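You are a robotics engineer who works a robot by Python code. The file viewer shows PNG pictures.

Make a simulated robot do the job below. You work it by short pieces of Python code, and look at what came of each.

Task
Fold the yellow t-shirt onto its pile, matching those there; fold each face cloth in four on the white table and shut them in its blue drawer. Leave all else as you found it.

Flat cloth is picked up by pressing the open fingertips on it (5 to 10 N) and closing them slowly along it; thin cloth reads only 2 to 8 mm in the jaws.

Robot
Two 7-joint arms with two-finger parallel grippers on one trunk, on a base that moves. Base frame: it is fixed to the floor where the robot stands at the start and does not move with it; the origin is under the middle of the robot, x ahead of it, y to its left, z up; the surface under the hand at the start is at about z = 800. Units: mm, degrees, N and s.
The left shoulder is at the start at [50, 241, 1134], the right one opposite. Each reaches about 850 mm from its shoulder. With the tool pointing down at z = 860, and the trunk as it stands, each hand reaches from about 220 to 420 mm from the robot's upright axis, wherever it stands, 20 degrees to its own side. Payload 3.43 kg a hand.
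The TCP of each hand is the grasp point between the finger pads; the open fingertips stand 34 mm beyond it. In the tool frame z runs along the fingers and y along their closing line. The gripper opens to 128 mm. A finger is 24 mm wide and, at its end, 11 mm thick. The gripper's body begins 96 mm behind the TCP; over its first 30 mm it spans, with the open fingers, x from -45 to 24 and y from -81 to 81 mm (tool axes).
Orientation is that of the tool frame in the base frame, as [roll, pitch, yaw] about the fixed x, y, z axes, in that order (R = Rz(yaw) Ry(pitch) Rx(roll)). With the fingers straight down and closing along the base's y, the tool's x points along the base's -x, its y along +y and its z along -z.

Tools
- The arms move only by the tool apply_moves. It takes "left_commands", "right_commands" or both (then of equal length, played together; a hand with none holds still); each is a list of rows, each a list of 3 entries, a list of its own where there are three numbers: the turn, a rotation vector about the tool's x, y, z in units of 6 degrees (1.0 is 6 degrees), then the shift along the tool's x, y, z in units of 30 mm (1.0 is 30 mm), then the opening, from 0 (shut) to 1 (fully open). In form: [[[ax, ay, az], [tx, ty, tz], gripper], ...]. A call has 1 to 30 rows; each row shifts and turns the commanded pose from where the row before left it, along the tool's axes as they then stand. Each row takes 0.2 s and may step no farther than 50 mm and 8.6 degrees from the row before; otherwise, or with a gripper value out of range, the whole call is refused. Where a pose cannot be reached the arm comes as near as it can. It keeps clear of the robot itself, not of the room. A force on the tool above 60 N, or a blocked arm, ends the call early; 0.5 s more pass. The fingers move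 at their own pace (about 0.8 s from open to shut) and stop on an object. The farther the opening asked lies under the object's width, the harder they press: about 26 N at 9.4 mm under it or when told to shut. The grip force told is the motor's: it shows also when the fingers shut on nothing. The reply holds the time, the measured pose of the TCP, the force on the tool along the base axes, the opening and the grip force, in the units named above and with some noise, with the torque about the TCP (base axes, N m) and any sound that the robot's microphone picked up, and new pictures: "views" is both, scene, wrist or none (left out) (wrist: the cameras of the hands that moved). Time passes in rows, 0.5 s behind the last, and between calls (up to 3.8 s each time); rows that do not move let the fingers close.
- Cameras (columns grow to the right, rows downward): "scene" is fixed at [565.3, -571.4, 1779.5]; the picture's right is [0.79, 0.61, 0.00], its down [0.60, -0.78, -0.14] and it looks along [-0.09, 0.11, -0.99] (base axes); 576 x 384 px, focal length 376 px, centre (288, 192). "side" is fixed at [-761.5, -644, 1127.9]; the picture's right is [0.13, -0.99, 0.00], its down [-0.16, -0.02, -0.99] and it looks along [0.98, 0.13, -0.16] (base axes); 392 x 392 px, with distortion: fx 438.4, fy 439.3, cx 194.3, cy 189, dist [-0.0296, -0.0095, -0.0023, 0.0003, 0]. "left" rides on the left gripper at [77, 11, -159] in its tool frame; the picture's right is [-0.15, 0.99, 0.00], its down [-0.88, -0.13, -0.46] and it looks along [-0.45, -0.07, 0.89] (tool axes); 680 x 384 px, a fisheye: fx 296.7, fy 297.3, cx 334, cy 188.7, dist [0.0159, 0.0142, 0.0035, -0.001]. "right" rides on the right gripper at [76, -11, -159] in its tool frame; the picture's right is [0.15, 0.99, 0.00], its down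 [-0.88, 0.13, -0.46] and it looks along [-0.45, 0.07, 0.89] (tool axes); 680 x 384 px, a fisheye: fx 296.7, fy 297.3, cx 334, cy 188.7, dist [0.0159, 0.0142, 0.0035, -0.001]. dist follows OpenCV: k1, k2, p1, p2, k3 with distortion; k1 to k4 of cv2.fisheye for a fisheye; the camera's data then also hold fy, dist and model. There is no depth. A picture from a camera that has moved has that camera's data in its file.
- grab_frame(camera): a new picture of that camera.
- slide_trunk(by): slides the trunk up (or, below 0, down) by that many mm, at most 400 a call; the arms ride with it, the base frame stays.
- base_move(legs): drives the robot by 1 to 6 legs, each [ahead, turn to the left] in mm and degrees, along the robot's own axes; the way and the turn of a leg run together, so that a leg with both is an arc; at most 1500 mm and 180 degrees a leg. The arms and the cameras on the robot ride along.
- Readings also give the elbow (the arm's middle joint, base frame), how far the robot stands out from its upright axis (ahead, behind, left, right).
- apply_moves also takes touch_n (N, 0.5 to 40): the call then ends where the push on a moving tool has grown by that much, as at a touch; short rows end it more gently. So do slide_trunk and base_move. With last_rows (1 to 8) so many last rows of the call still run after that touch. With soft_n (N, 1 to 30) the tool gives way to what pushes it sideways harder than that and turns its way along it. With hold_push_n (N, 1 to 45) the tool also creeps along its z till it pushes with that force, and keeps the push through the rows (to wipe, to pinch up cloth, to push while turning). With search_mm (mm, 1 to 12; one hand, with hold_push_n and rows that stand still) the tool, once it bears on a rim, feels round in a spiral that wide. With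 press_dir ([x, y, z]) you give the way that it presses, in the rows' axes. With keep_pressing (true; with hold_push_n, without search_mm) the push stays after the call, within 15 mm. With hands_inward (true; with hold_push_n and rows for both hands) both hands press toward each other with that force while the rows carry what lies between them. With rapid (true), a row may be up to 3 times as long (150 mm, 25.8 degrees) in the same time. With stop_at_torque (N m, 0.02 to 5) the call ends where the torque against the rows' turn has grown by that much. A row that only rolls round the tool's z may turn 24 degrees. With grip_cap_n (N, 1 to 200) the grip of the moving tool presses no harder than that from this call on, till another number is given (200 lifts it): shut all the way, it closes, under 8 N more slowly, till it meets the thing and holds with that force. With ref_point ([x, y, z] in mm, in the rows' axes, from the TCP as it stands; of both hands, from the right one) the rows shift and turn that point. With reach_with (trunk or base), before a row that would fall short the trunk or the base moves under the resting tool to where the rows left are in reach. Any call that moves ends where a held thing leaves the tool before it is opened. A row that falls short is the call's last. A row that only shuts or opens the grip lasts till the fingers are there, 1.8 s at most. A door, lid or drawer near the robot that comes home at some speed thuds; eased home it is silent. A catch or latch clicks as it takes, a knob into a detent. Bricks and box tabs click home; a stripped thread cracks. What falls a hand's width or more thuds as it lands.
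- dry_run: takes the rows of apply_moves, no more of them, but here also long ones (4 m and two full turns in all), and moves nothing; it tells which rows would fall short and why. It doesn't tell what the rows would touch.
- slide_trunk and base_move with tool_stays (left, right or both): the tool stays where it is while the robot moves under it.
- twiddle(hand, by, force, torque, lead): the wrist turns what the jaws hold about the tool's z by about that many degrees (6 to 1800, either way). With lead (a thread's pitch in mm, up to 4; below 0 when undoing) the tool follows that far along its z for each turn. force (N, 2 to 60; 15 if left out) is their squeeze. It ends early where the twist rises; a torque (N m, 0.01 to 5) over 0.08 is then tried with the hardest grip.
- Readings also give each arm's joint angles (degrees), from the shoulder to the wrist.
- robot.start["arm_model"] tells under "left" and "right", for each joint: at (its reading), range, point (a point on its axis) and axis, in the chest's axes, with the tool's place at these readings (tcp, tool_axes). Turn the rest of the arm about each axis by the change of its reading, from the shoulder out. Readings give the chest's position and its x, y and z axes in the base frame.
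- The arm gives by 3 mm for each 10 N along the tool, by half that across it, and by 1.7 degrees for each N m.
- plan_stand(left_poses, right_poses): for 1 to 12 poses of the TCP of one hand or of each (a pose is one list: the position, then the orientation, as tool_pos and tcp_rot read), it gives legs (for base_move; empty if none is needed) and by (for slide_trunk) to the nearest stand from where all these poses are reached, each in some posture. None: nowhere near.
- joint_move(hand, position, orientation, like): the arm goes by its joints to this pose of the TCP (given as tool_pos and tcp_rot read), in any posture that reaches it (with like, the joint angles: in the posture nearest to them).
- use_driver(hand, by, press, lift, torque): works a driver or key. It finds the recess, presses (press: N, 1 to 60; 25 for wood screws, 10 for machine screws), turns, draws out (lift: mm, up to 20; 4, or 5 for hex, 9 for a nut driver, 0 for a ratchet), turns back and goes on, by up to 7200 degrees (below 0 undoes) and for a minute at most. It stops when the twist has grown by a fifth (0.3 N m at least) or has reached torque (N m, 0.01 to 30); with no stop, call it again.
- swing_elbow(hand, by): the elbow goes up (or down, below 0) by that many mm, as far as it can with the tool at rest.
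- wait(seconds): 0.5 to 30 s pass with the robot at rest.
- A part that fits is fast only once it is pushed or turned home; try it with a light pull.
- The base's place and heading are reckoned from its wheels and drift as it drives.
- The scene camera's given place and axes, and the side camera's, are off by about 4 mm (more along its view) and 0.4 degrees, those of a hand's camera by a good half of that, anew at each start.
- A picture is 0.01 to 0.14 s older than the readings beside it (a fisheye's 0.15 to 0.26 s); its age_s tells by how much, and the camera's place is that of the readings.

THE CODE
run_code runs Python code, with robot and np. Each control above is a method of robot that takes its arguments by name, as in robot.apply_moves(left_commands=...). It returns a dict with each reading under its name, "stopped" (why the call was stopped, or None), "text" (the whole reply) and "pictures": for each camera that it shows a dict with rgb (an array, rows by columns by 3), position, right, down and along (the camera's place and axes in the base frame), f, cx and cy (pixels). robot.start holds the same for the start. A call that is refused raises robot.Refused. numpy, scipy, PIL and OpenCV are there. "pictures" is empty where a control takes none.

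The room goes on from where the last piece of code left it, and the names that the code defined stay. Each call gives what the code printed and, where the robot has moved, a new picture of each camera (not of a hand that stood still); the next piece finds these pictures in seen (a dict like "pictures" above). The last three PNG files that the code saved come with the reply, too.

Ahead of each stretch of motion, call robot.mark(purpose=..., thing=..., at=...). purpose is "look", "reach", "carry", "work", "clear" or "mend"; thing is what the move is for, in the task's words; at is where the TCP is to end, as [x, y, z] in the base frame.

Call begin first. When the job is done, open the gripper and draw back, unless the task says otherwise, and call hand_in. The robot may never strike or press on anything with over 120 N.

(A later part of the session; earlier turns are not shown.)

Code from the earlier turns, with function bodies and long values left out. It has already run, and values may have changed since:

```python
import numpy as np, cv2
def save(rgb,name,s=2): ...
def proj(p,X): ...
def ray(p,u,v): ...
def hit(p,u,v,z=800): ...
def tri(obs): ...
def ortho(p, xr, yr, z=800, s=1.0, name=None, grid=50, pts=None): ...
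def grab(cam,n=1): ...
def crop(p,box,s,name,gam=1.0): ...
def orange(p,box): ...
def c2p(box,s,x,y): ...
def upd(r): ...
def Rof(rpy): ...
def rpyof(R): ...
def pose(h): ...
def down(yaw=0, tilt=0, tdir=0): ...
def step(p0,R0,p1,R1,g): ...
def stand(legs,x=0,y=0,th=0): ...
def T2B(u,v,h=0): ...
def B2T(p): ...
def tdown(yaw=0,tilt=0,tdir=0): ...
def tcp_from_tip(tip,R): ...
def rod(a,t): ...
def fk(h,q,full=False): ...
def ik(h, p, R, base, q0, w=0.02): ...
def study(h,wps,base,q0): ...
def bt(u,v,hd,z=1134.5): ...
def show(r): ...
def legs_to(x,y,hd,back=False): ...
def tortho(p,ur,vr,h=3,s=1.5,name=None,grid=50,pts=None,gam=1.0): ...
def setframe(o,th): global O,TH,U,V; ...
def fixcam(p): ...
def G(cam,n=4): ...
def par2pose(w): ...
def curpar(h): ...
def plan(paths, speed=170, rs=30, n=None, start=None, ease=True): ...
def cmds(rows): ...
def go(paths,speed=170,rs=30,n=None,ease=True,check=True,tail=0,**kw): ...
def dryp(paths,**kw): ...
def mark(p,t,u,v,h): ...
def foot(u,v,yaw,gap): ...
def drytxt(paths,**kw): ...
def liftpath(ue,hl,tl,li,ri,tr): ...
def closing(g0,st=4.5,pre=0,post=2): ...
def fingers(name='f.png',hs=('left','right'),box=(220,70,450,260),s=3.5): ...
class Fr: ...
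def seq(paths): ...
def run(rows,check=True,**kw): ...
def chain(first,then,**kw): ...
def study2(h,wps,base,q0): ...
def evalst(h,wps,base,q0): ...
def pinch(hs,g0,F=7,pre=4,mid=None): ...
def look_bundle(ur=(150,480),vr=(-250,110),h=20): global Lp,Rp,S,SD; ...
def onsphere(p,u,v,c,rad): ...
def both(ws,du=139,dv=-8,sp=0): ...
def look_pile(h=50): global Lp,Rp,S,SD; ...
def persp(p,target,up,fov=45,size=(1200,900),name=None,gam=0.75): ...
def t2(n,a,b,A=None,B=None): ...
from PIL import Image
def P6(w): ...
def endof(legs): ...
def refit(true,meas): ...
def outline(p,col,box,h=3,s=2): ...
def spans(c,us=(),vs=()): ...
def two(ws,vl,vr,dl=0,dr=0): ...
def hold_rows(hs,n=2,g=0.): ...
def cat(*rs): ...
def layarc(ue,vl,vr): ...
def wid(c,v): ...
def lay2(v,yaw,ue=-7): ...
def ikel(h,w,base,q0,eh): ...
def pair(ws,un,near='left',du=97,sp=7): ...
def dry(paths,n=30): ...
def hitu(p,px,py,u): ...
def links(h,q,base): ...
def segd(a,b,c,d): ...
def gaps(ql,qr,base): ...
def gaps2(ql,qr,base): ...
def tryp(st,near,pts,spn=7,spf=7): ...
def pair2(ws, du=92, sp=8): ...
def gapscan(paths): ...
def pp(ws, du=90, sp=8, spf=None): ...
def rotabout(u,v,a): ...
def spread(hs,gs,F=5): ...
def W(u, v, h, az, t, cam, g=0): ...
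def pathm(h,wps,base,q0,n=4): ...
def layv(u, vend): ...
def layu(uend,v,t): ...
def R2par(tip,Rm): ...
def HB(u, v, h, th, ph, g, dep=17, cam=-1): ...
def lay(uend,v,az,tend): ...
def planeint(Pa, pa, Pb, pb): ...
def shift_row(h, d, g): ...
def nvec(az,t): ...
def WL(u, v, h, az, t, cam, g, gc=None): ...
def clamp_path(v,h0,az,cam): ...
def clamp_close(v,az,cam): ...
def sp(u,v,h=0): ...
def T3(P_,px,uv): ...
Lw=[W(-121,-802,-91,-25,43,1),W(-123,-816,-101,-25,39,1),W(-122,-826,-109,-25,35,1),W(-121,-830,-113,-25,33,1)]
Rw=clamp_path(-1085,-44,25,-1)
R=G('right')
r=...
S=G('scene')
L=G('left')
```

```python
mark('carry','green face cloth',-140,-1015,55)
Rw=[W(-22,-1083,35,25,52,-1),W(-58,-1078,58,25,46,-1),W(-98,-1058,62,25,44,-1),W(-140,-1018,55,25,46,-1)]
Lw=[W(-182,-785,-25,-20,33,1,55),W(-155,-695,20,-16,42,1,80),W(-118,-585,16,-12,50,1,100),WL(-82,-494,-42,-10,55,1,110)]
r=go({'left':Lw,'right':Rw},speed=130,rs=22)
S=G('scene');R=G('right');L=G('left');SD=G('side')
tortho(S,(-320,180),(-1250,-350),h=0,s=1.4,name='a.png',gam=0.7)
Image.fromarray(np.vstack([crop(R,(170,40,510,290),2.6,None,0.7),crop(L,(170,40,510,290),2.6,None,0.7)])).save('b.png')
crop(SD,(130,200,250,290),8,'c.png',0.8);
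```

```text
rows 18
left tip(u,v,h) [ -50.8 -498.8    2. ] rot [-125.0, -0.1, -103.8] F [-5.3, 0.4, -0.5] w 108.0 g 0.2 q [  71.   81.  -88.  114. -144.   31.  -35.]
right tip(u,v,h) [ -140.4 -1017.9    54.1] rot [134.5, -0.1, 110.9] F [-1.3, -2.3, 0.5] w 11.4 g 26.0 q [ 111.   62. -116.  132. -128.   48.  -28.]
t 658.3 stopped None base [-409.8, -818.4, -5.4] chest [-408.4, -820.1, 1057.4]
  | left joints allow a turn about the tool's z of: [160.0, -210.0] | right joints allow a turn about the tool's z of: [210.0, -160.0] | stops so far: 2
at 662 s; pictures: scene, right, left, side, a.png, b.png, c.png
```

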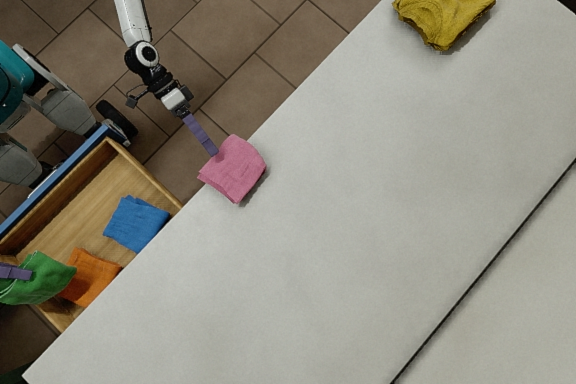

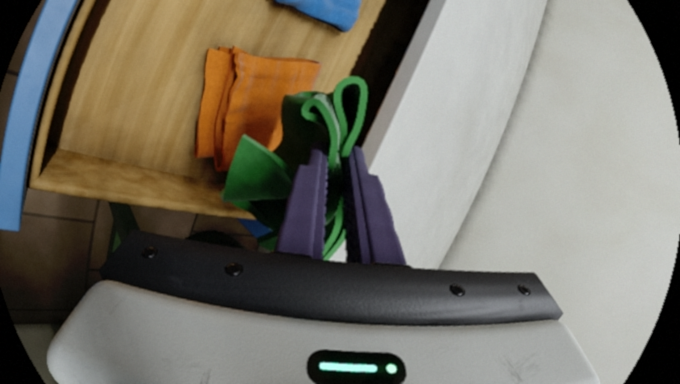

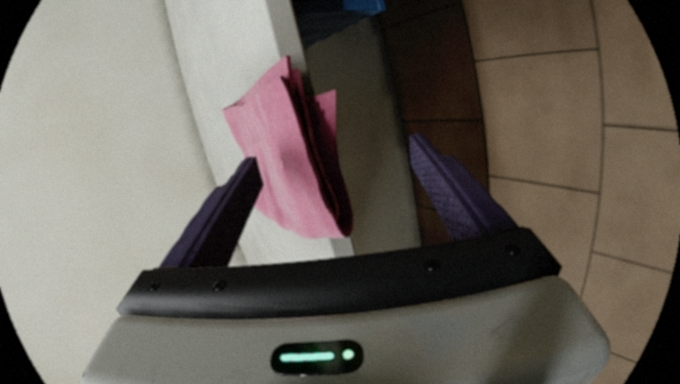

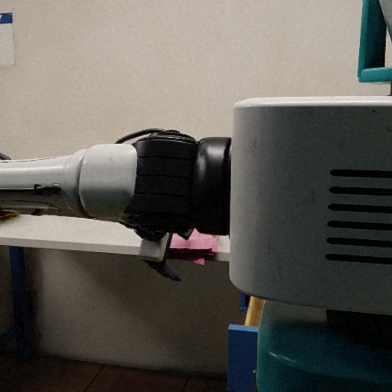

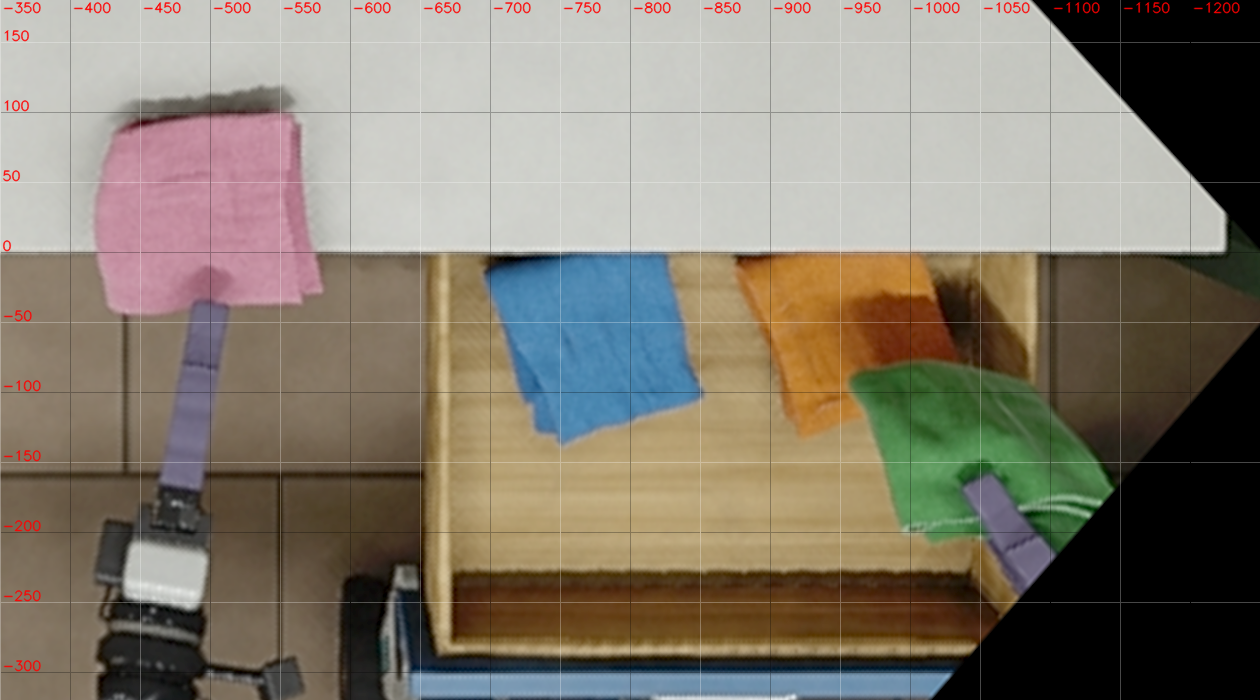

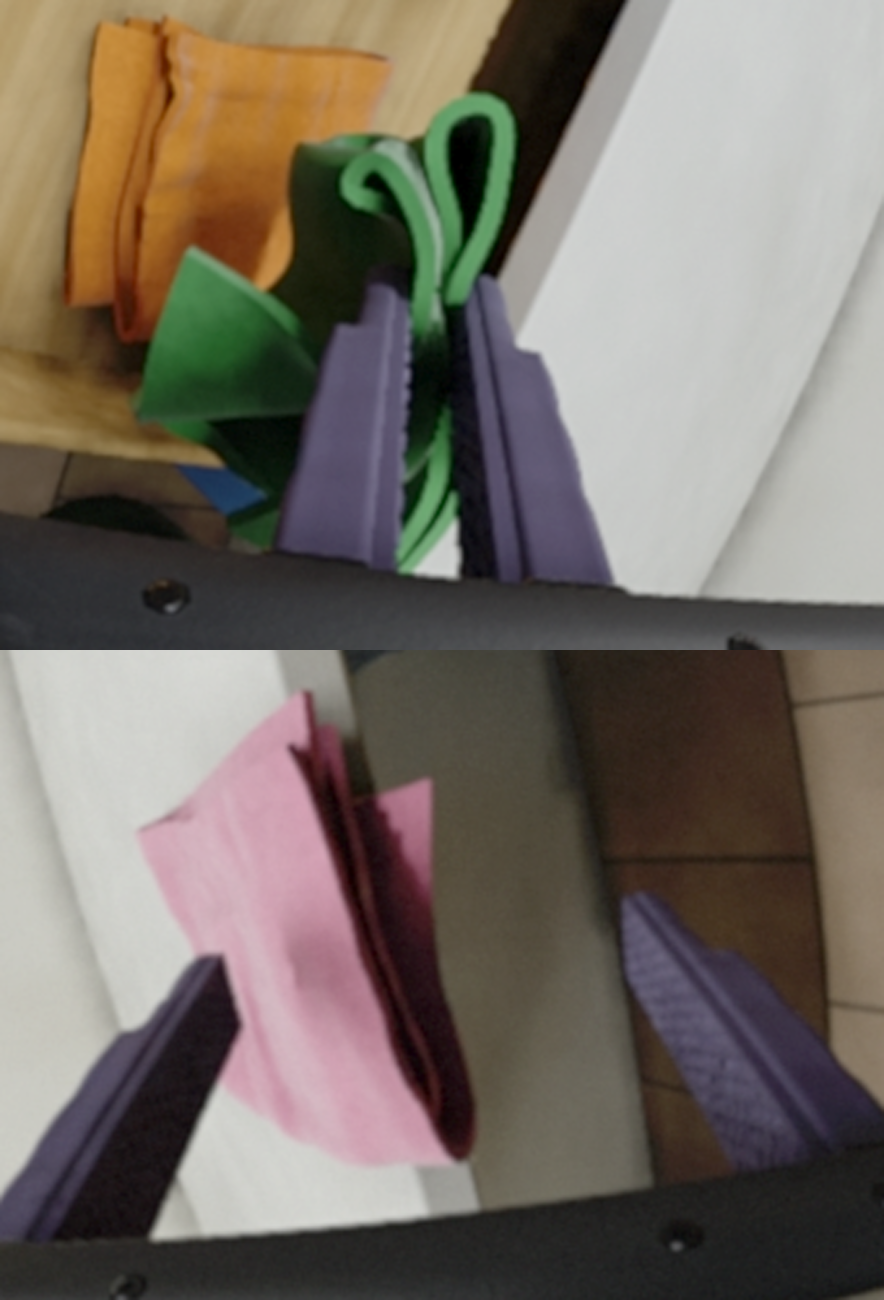

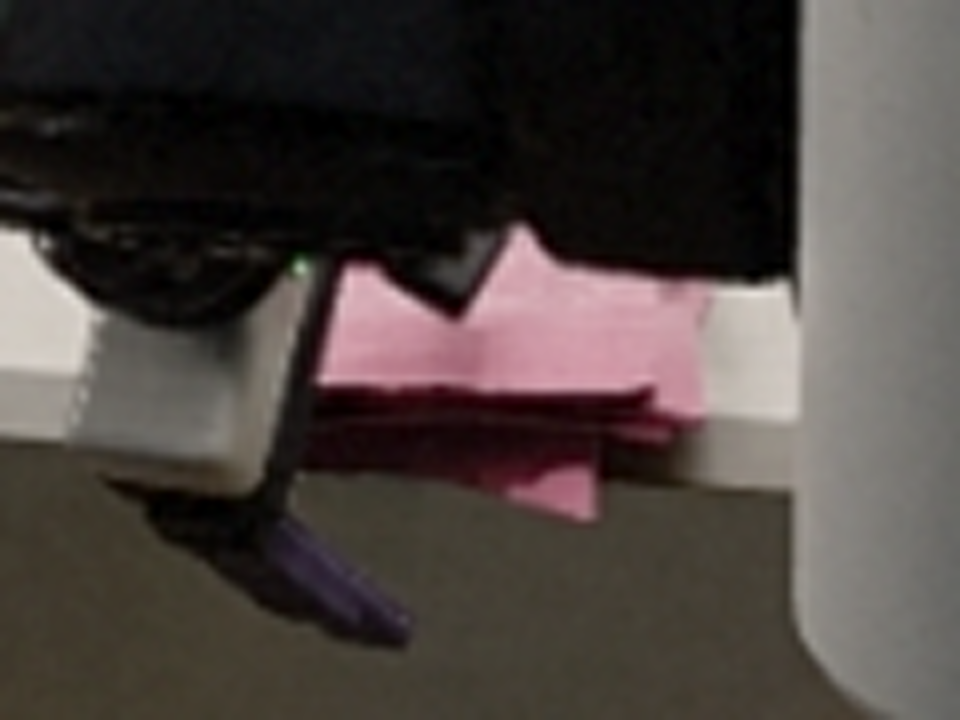

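```python
R=G('right',8)
crop(R,(200,60,400,280),5,'a.png',0.55)
crop(S,(0,230,110,330),10,'b.png',0.7)
for nm,(x,y) in dict(a=(244,135),b=(222,199),c=(284,96),d=(283,150),e=(258,236)).items():
    print(nm,[np.round(B2T(hit(R,x,y,800+h))) for h in (40,20,0,-20,-40,-60)])
X,e=tri([(L,335.5,90),(SD,130+595/8-.5,200+520/8-.5)]); print('pink low corner',B2T(X),e)
X,e=tri([(L,288,56),(SD,130+700/8-.5,200+420/8-.5)]); print('pink 3rd corner',B2T(X),e)
X,e=tri([(L,282,77),(SD,130+650/8-.5,200+385/8-.5)]); print('pink top corner',B2T(X),e)
print([np.round(B2T(hit(L,350,237,800+h))) for h in (10,0,-10,-20)])
print([np.round(B2T(hit(L,337,150,800+h))) for h in (10,0,-10,-20,-30)])
```

```text
a [array([ -208., -1025.,    40.]), array([ -194., -1027.,    20.]), array([ -180., -1029.,     0.]), array([ -167., -1030.,   -20.]), array([ -153., -1032.,   -40.]), array([ -139., -1034.,   -60.])]
b [array([ -205., -1065.,    40.]), array([ -191., -1073.,    20.]), array([ -177., -1080.,     0.]), array([ -163., -1088.,   -20.]), array([ -149., -1095.,   -40.]), array([ -135., -1103.,   -60.])]
c [array([-193., -994.,   40.]), array([-177., -992.,   20.]), array([-161., -990.,    0.]), array([-146., -987.,  -20.]), array([-130., -985.,  -40.]), array([-114., -983.,  -60.])]
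d [array([ -175., -1025.,    40.]), array([ -157., -1027.,    20.]), array([ -139., -1029.,     0.]), array([ -120., -1031.,   -20.]), array([ -102., -1033.,   -40.]), array([  -84., -1035.,   -60.])]
e [array([ -165., -1088.,    40.]), array([ -145., -1099.,    20.]), array([ -126., -1110.,     0.]), array([ -106., -1121.,   -20.]), array([  -86., -1132.,   -40.]), array([  -66., -1143.,   -60.])]
pink low corner [ -34.45578599 -543.04682101  -27.29336229] [array([3.9, 3.2]), array([ 1.3, -0.9])]
pink 3rd corner [ -46.95957677 -575.24735176   10.80618345] [array([4. , 0.8]), array([ 0.6, -1. ])]
pink top corner [ -55.95720971 -561.4770977    23.24770649] [array([3.9, 0.8]), array([ 0.5, -0.9])]
[array([ -61., -444.,   10.]), array([ -43., -434.,    0.]), array([ -25., -423.,  -10.]), array([  -7., -412.,  -20.])]
[array([ -72., -510.,   10.]), array([ -55., -506.,    0.]), array([ -39., -503.,  -10.]), array([ -22., -499.,  -20.]), array([  -6., -495.,  -30.])]
at 662 s; pictures: a.png, b.png
```

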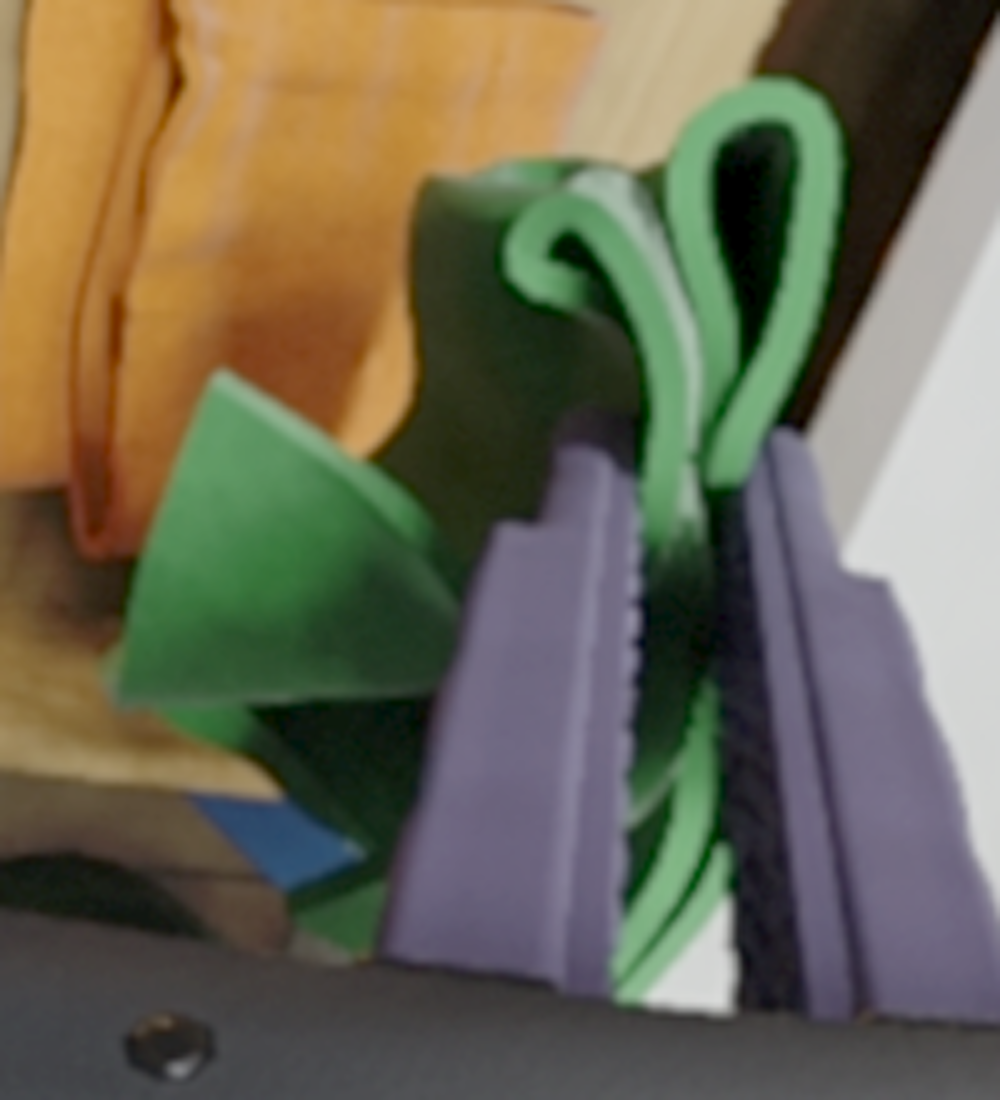

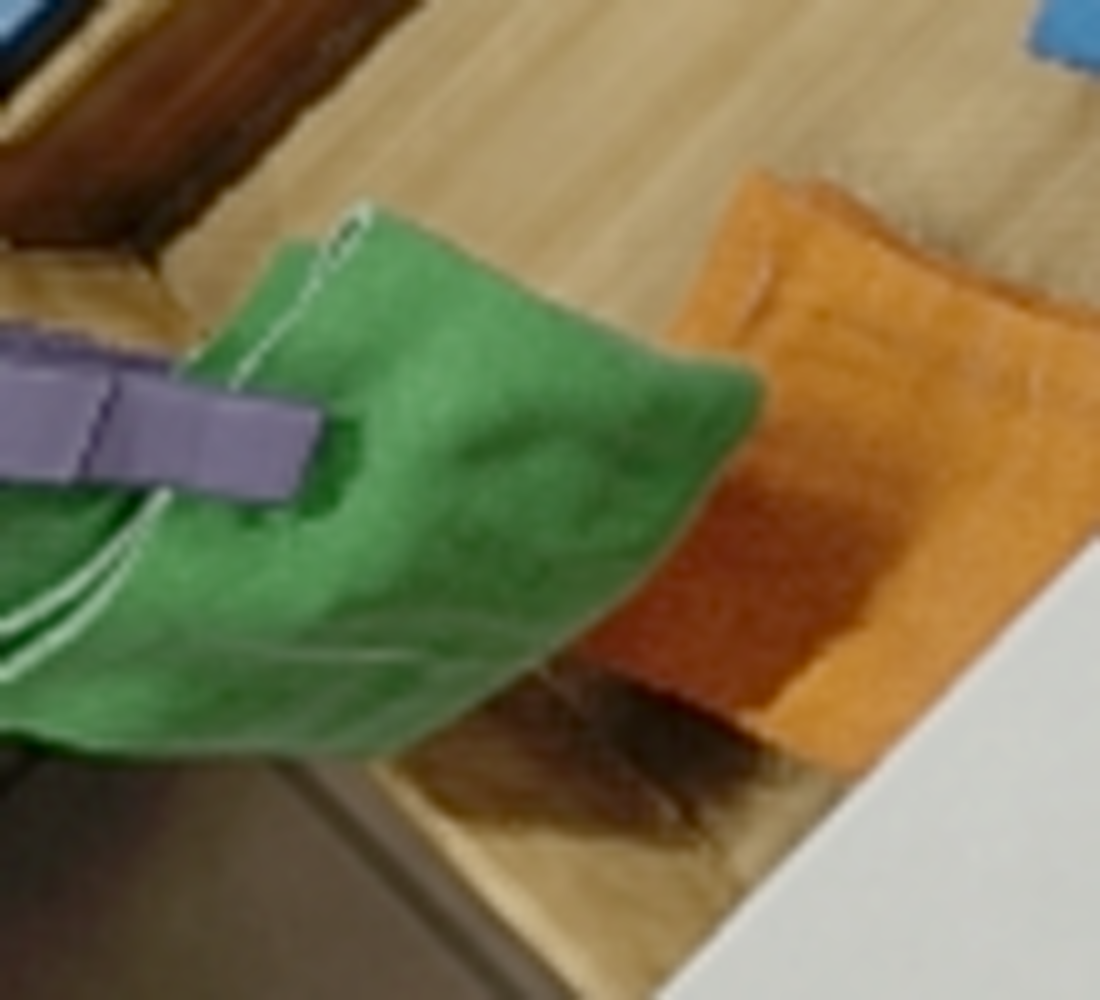

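```python
mark('carry','green face cloth',-208,-996,-57)
Rw=[W(-160,-999,35,28,49,-1),W(-171,-996,0,30,52,-1),W(-179,-996,-26,32,52,-1),W(-208,-996,-57,32,43,-1)]
Lw=clamp_path(-508,-40,-10,1)
r=go({'left':Lw,'right':Rw},speed=70,rs=20)
if r is not None and r['stopped'] is None:
    mark('reach','pink face cloth',-7,-508,7)
    r=run(seq({'left':clamp_close(-508,-10,1)}))
S=G('scene');R=G('right');L=G('left')
tortho(S,(-420,200),(-1250,-350),h=-125,s=1.4,name='a.png',gam=0.7)
crop(R,(190,40,420,280),4.5,'b.png',0.55)
crop(L,(220,30,470,280),4,'c.png',0.7);
```

```text
rows 13
left tip(u,v,h) [   6.3 -511.8   28. ] rot [-125.2, -0.2, -103.9] F [-3.8, 0.5, -1.8] w 65.1 g 0.1 q [  80.   72.  -91.  104. -132.   33.  -44.]
right tip(u,v,h) [-207.  -996.8  -57.3] rot [137.1, 0.5, 118.1] F [-0.1, -1.3, 1.6] w 10.8 g 26.2 q [  86.   63. -115.  137. -154.   47.  -24.]
t 664.8 stopped None base [-409.8, -818.4, -5.4] chest [-408.4, -820.1, 1057.1]
  | left joints allow a turn about the tool's z of: [160.0, -230.0] | right joints allow a turn about the tool's z of: [280.0, -170.0] | stops so far: 2
rows 5
left tip(u,v,h) [  -5.5 -508.9   10.2] rot [-124.4, 0.2, -104.5] F [-3.7, 0.4, 3.4] w 11.7 g 25.9 q [  76.   74.  -91.  105. -138.   30.  -40.]
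right tip(u,v,h) [-207.1 -996.7  -57.1] rot [137.0, 0.5, 118.1] F [-0.1, -1.3, 1.8] w 10.8 g 25.8 q [  86.   63. -115.  137. -154.   47.  -24.]
t 666.0 stopped None base [-409.8, -818.4, -5.4] chest [-408.7, -820.2, 1057.1]
  | left joints allow a turn about the tool's z of: [170.0, -300.0] | stops so far: 2
at 666 s; pictures: scene, right, left, side, a.png, b.png, c.png
```

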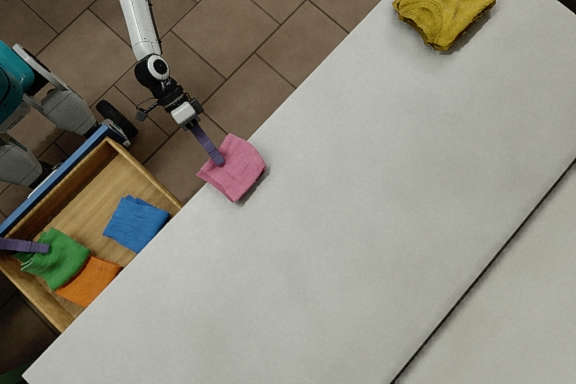

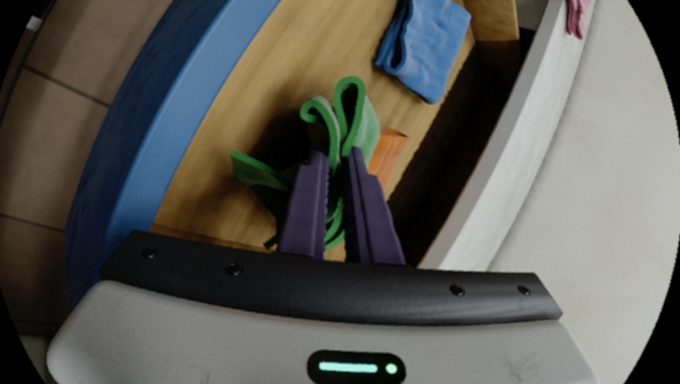

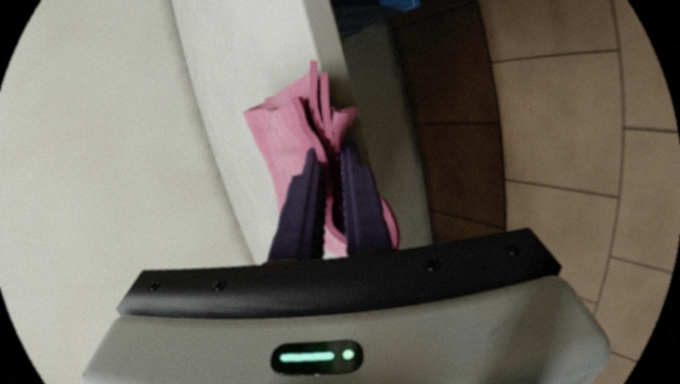

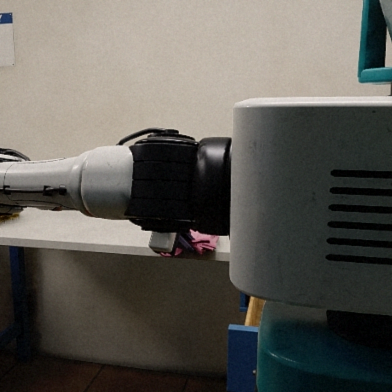

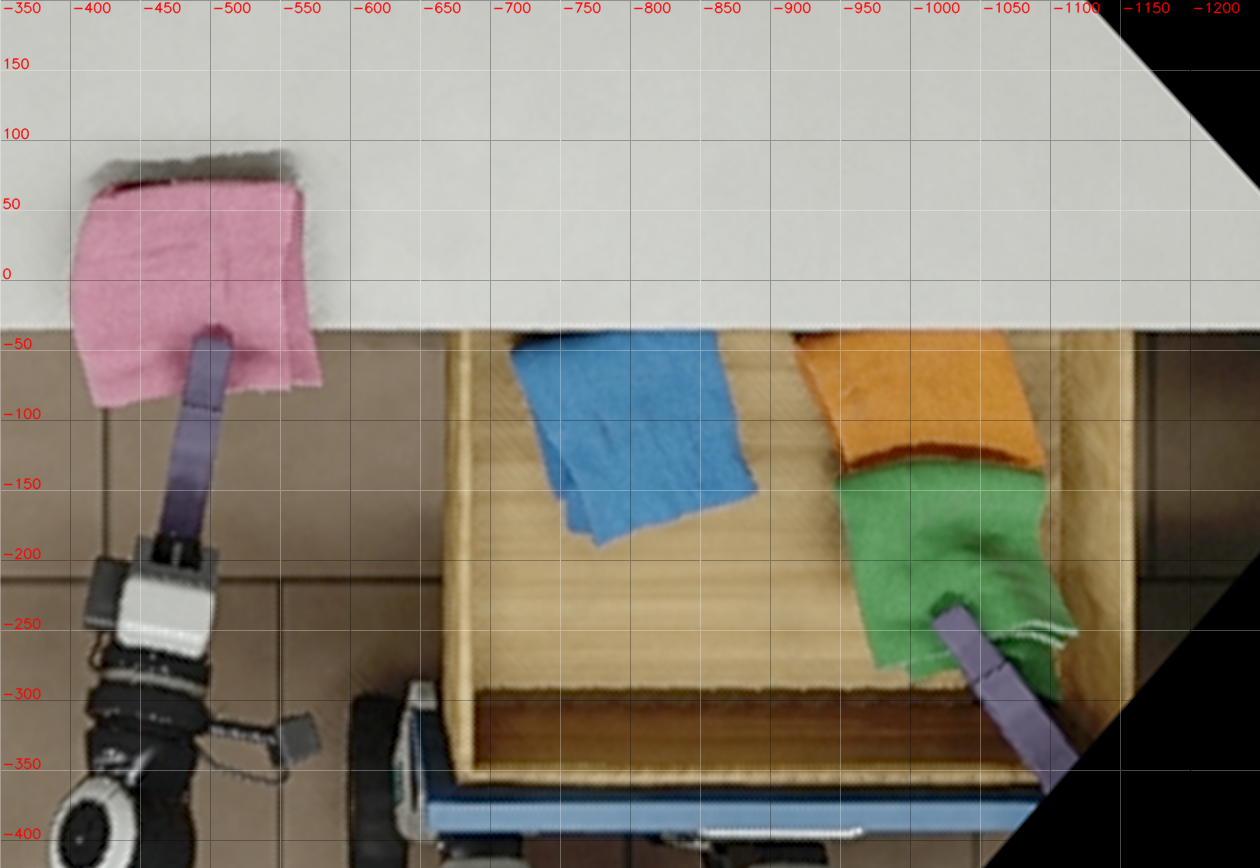

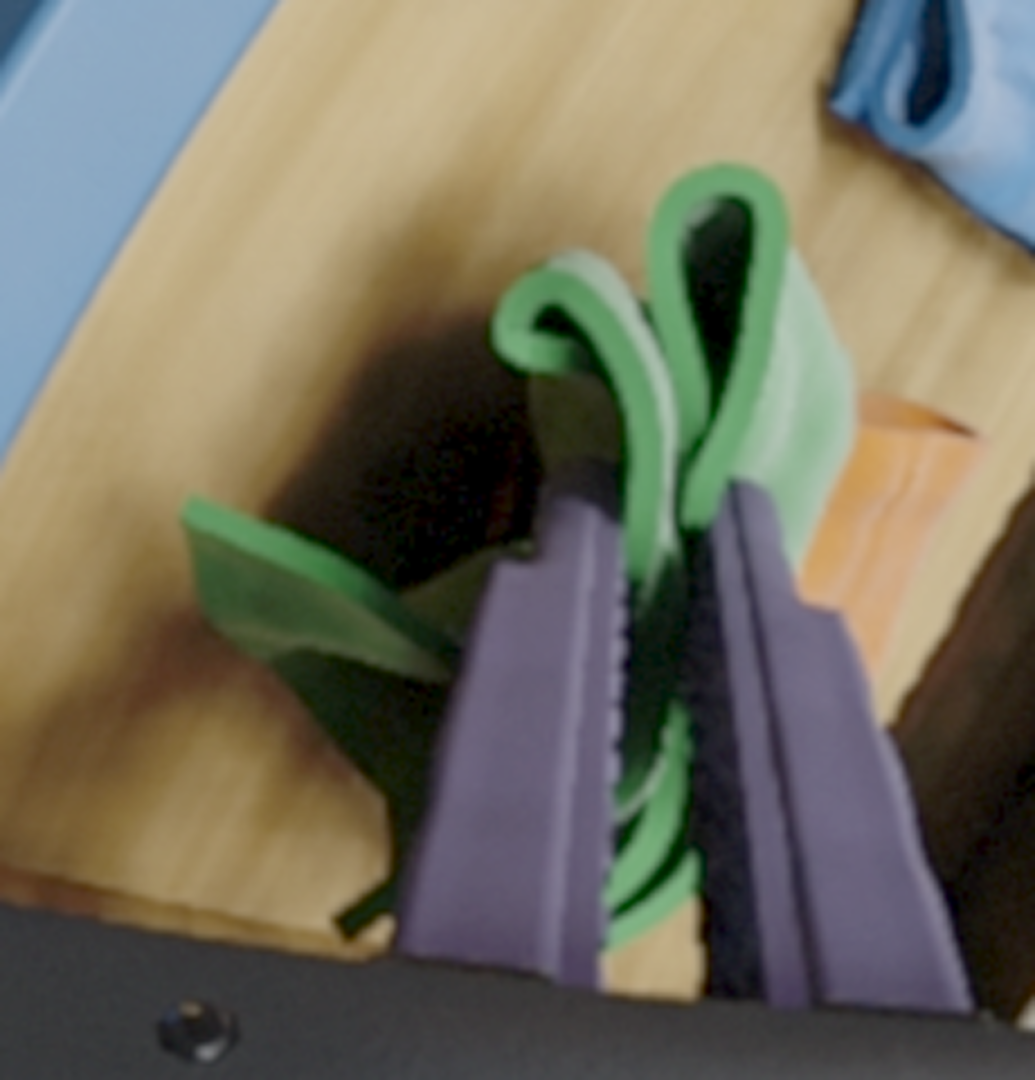

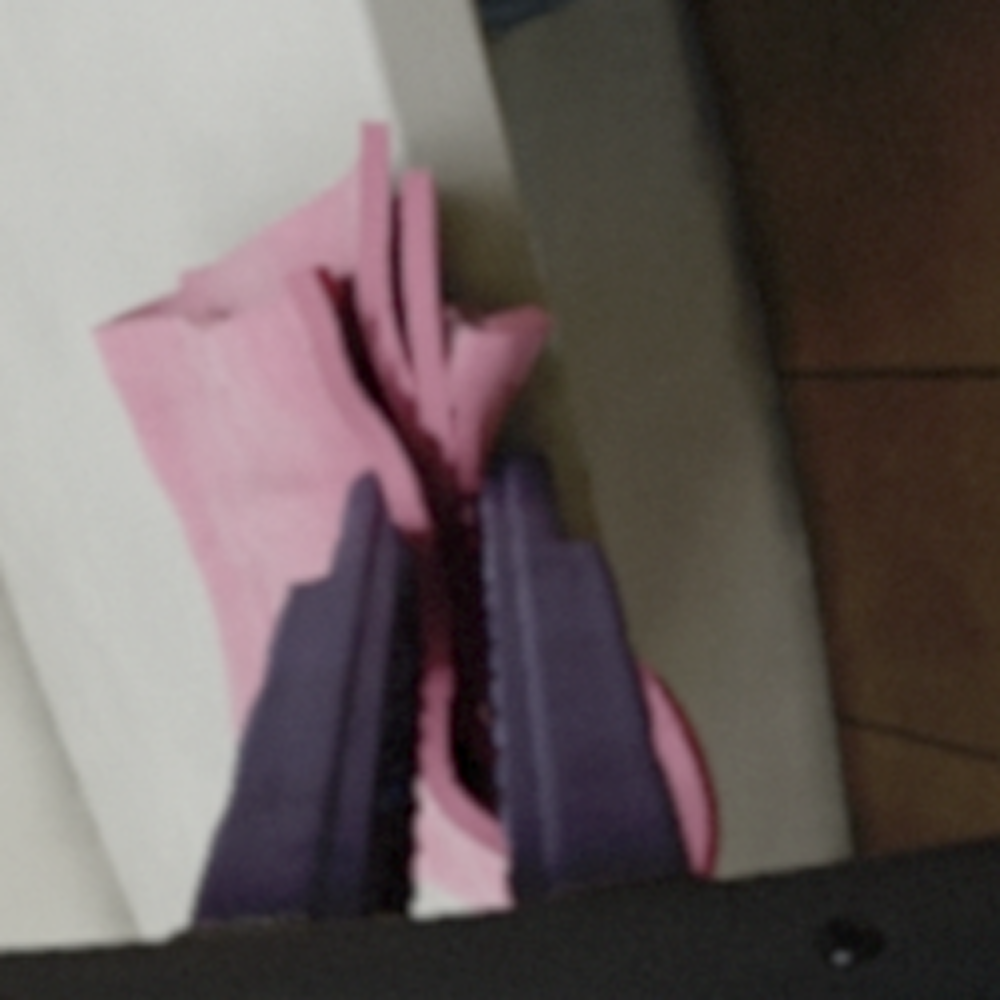

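```python
for nm,(x,y) in dict(a=(232,151),b=(238,178),c=(250,187),d=(266,247),e=(307,161)).items():
    print(nm,[np.round(B2T(hit(R,x,y,800+h))) for h in (-60,-80,-100,-120,-135)])
crop(S,(0,215,110,305),10,'a.png',0.6)
print(B2T(np.array(R['position'])))
```

```text
a [array([ -281., -1023.,   -60.]), array([ -268., -1025.,   -80.]), array([ -256., -1027.,  -100.]), array([ -243., -1030.,  -120.]), array([ -233., -1031.,  -135.])]
b [array([ -268., -1035.,   -60.]), array([ -254., -1039.,   -80.]), array([ -240., -1043.,  -100.]), array([ -225., -1047.,  -120.]), array([ -214., -1051.,  -135.])]
c [array([ -258., -1037.,   -60.]), array([ -242., -1042.,   -80.]), array([ -226., -1046.,  -100.]), array([ -209., -1051.,  -120.]), array([ -197., -1054.,  -135.])]
d [array([ -219., -1073.,   -60.]), array([ -198., -1083.,   -80.]), array([ -176., -1093.,  -100.]), array([ -154., -1103.,  -120.]), array([ -138., -1110.,  -135.])]
e [array([ -227., -1007.,   -60.]), array([ -206., -1007.,   -80.]), array([ -186., -1007.,  -100.]), array([ -165., -1007.,  -120.]), array([ -150., -1007.,  -135.])]
[ -367.07427193 -1006.31121724    76.7       ]
at 666 s; pictures: a.png
```

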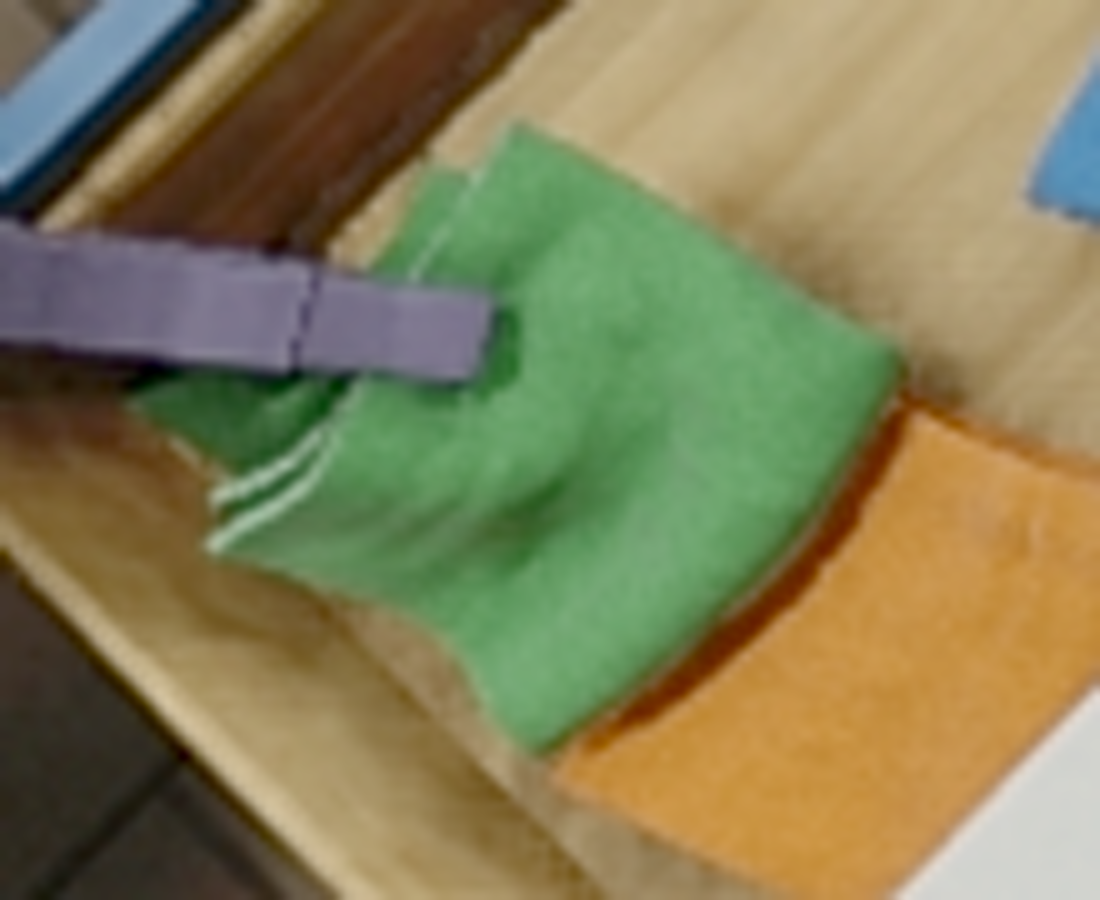

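```python
mark('carry','green face cloth',-236,-952,-114)
Rw=[W(-222,-996,-81,32,35,-1),W(-231,-985,-98,31,28,-1),W(-235,-968,-108,30,23,-1),W(-236,-953,-113,29,20,-1)]
r=go({'right':Rw},speed=60,rs=18)
S=G('scene');R=G('right',8)
tortho(S,(-420,200),(-1250,-350),h=-125,s=1.4,name='a.png',gam=0.7)
crop(R,(190,40,420,280),4.5,'b.png',0.55)
crop(S,(0,215,110,305),10,'c.png',0.6);
```

```text
rows 10
left tip(u,v,h) [  -5.4 -508.9   10. ] rot [-124.4, 0.2, -104.6] F [-4.2, 0.6, 3.1] w 11.7 g 25.8 q [  76.   74.  -91.  105. -138.   30.  -40.]
right tip(u,v,h) [-235.9 -952.1 -113. ] rot [159.6, -0.4, 115.0] F [-1.2, -3.5, 1.9] w 9.9 g 25.8 q [  89.   39. -114.  125. -125.   60.  -23.]
t 668.5 stopped None base [-409.8, -818.4, -5.4] chest [-408.6, -820.2, 1057.8]
  | right joints allow a turn about the tool's z of: [250.0, -170.0] | stops so far: 2
at 672 s; pictures: scene, right, side, a.png, b.png, c.png
```

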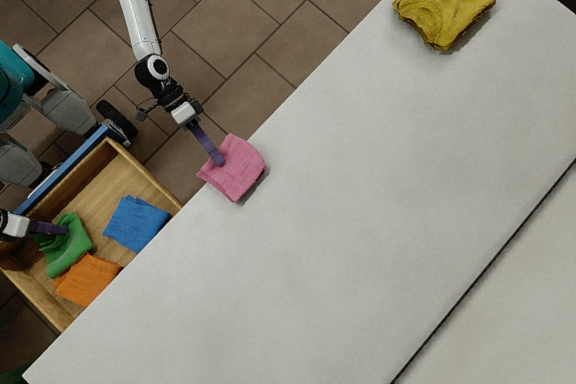

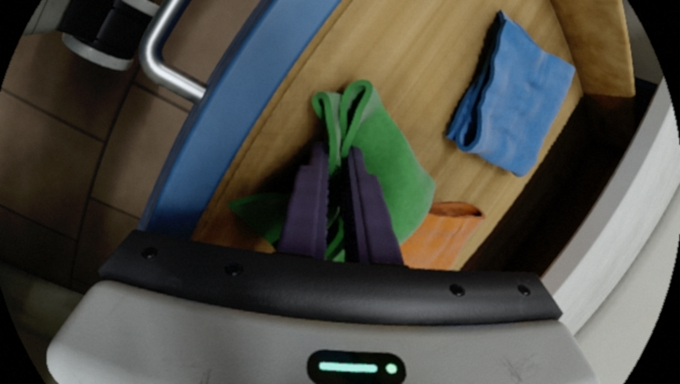

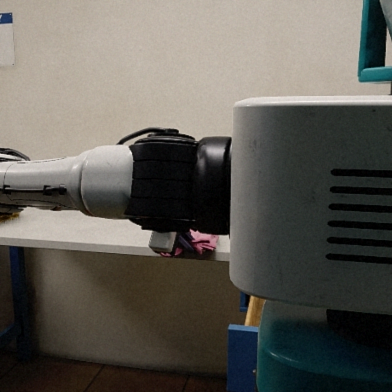

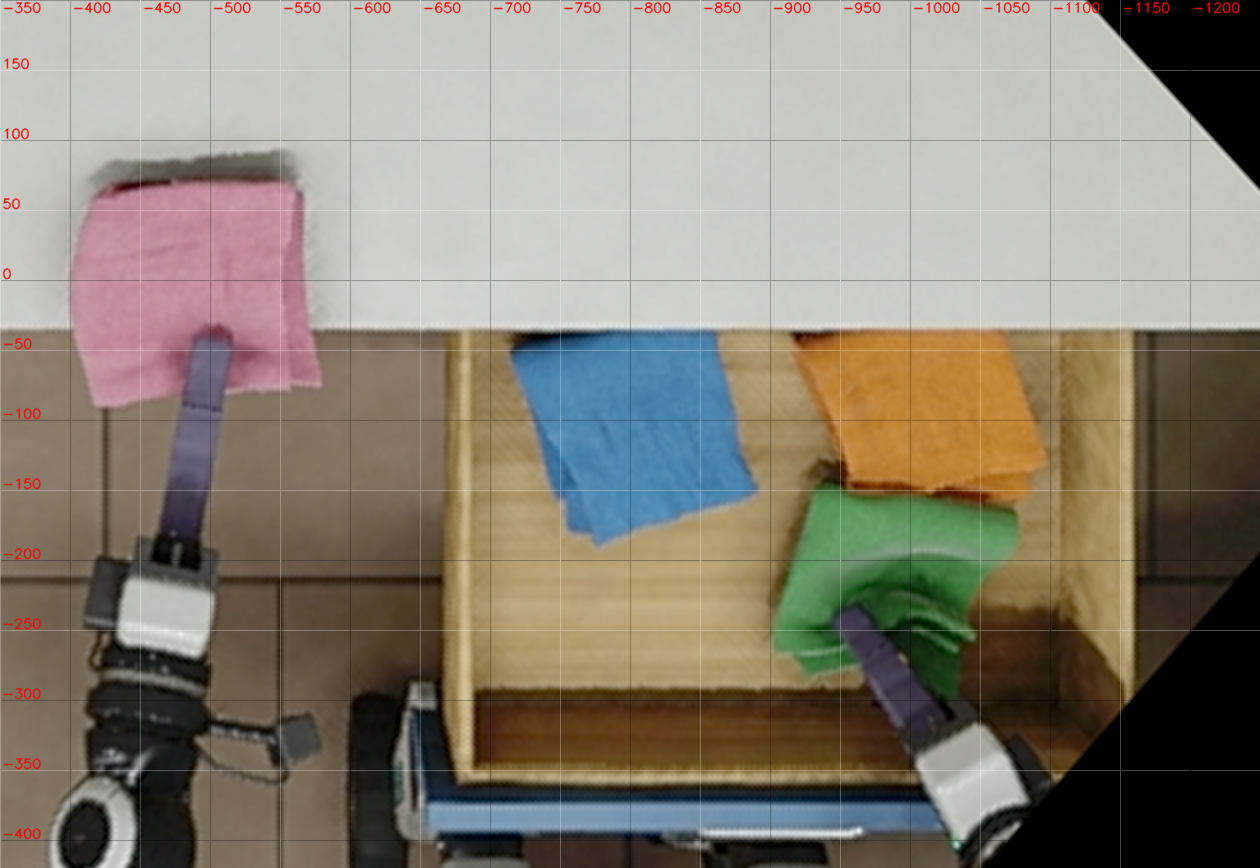

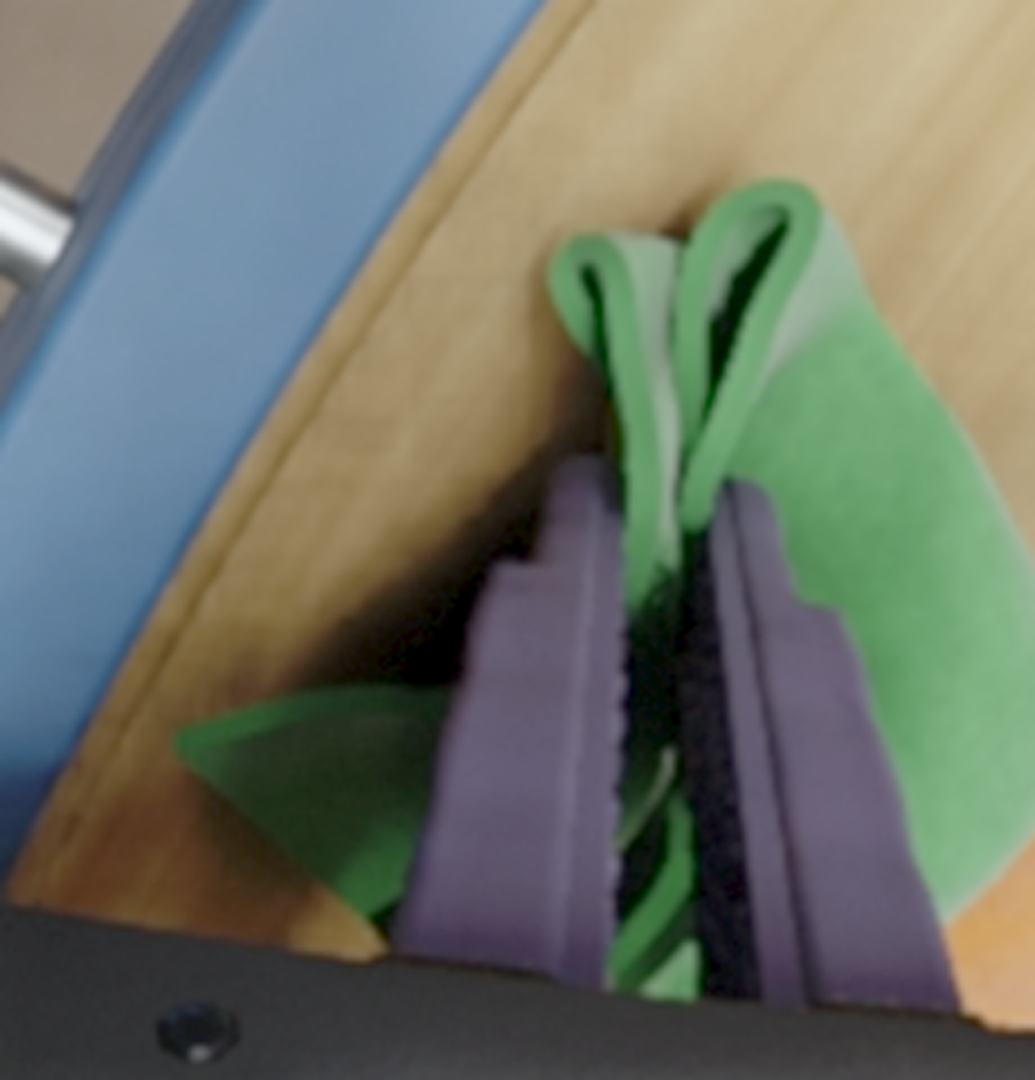

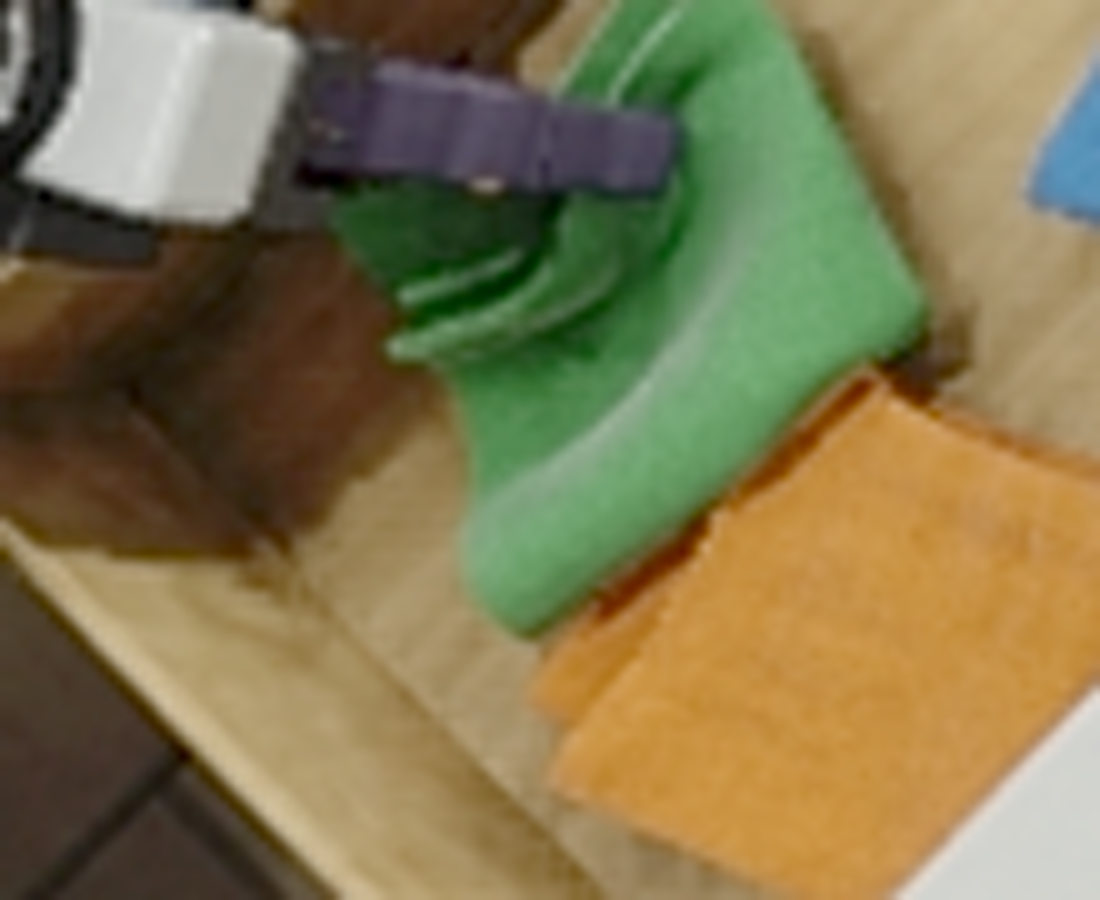

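```python
for nm,(x,y) in dict(a=(229,205),b=(272,243),c=(315,98),d=(362,81)).items():
    print(nm,[np.round(B2T(hit(R,x,y,800+h))) for h in (-80,-100,-120,-135)])
for nm,(x,y) in dict(sec=(32.5,235.5),third=(39.5,244),top=(38.5,249.5)).items():
    print(nm,[np.round(B2T(hit(S,x,y,800+h))) for h in (-60,-80,-100,-120,-135)])
tortho(R,(-380,40),(-1140,-660),h=-128,s=2.2,name='a.png',gam=0.6);
```

```text
a [array([-295., -999.,  -80.]), array([ -288., -1009.,  -100.]), array([ -282., -1019.,  -120.]), array([ -277., -1027.,  -135.])]
b [array([ -258., -1012.,   -80.]), array([ -246., -1024.,  -100.]), array([ -235., -1036.,  -120.]), array([ -226., -1045.,  -135.])]
c [array([-286., -924.,  -80.]), array([-279., -924., -100.]), array([-271., -924., -120.]), array([-266., -924., -135.])]
d [array([-270., -902.,  -80.]), array([-261., -899., -100.]), array([-251., -896., -120.]), array([-244., -894., -135.])]
sec [array([ -265., -1002.,   -60.]), array([ -275., -1011.,   -80.]), array([ -285., -1020.,  -100.]), array([ -296., -1028.,  -120.]), array([ -304., -1035.,  -135.])]
third [array([ -233., -1005.,   -60.]), array([ -243., -1014.,   -80.]), array([ -253., -1022.,  -100.]), array([ -263., -1031.,  -120.]), array([ -270., -1038.,  -135.])]
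top [array([ -224., -1017.,   -60.]), array([ -234., -1026.,   -80.]), array([ -243., -1035.,  -100.]), array([ -253., -1044.,  -120.]), array([ -260., -1050.,  -135.])]
at 672 s; pictures: a.png
```

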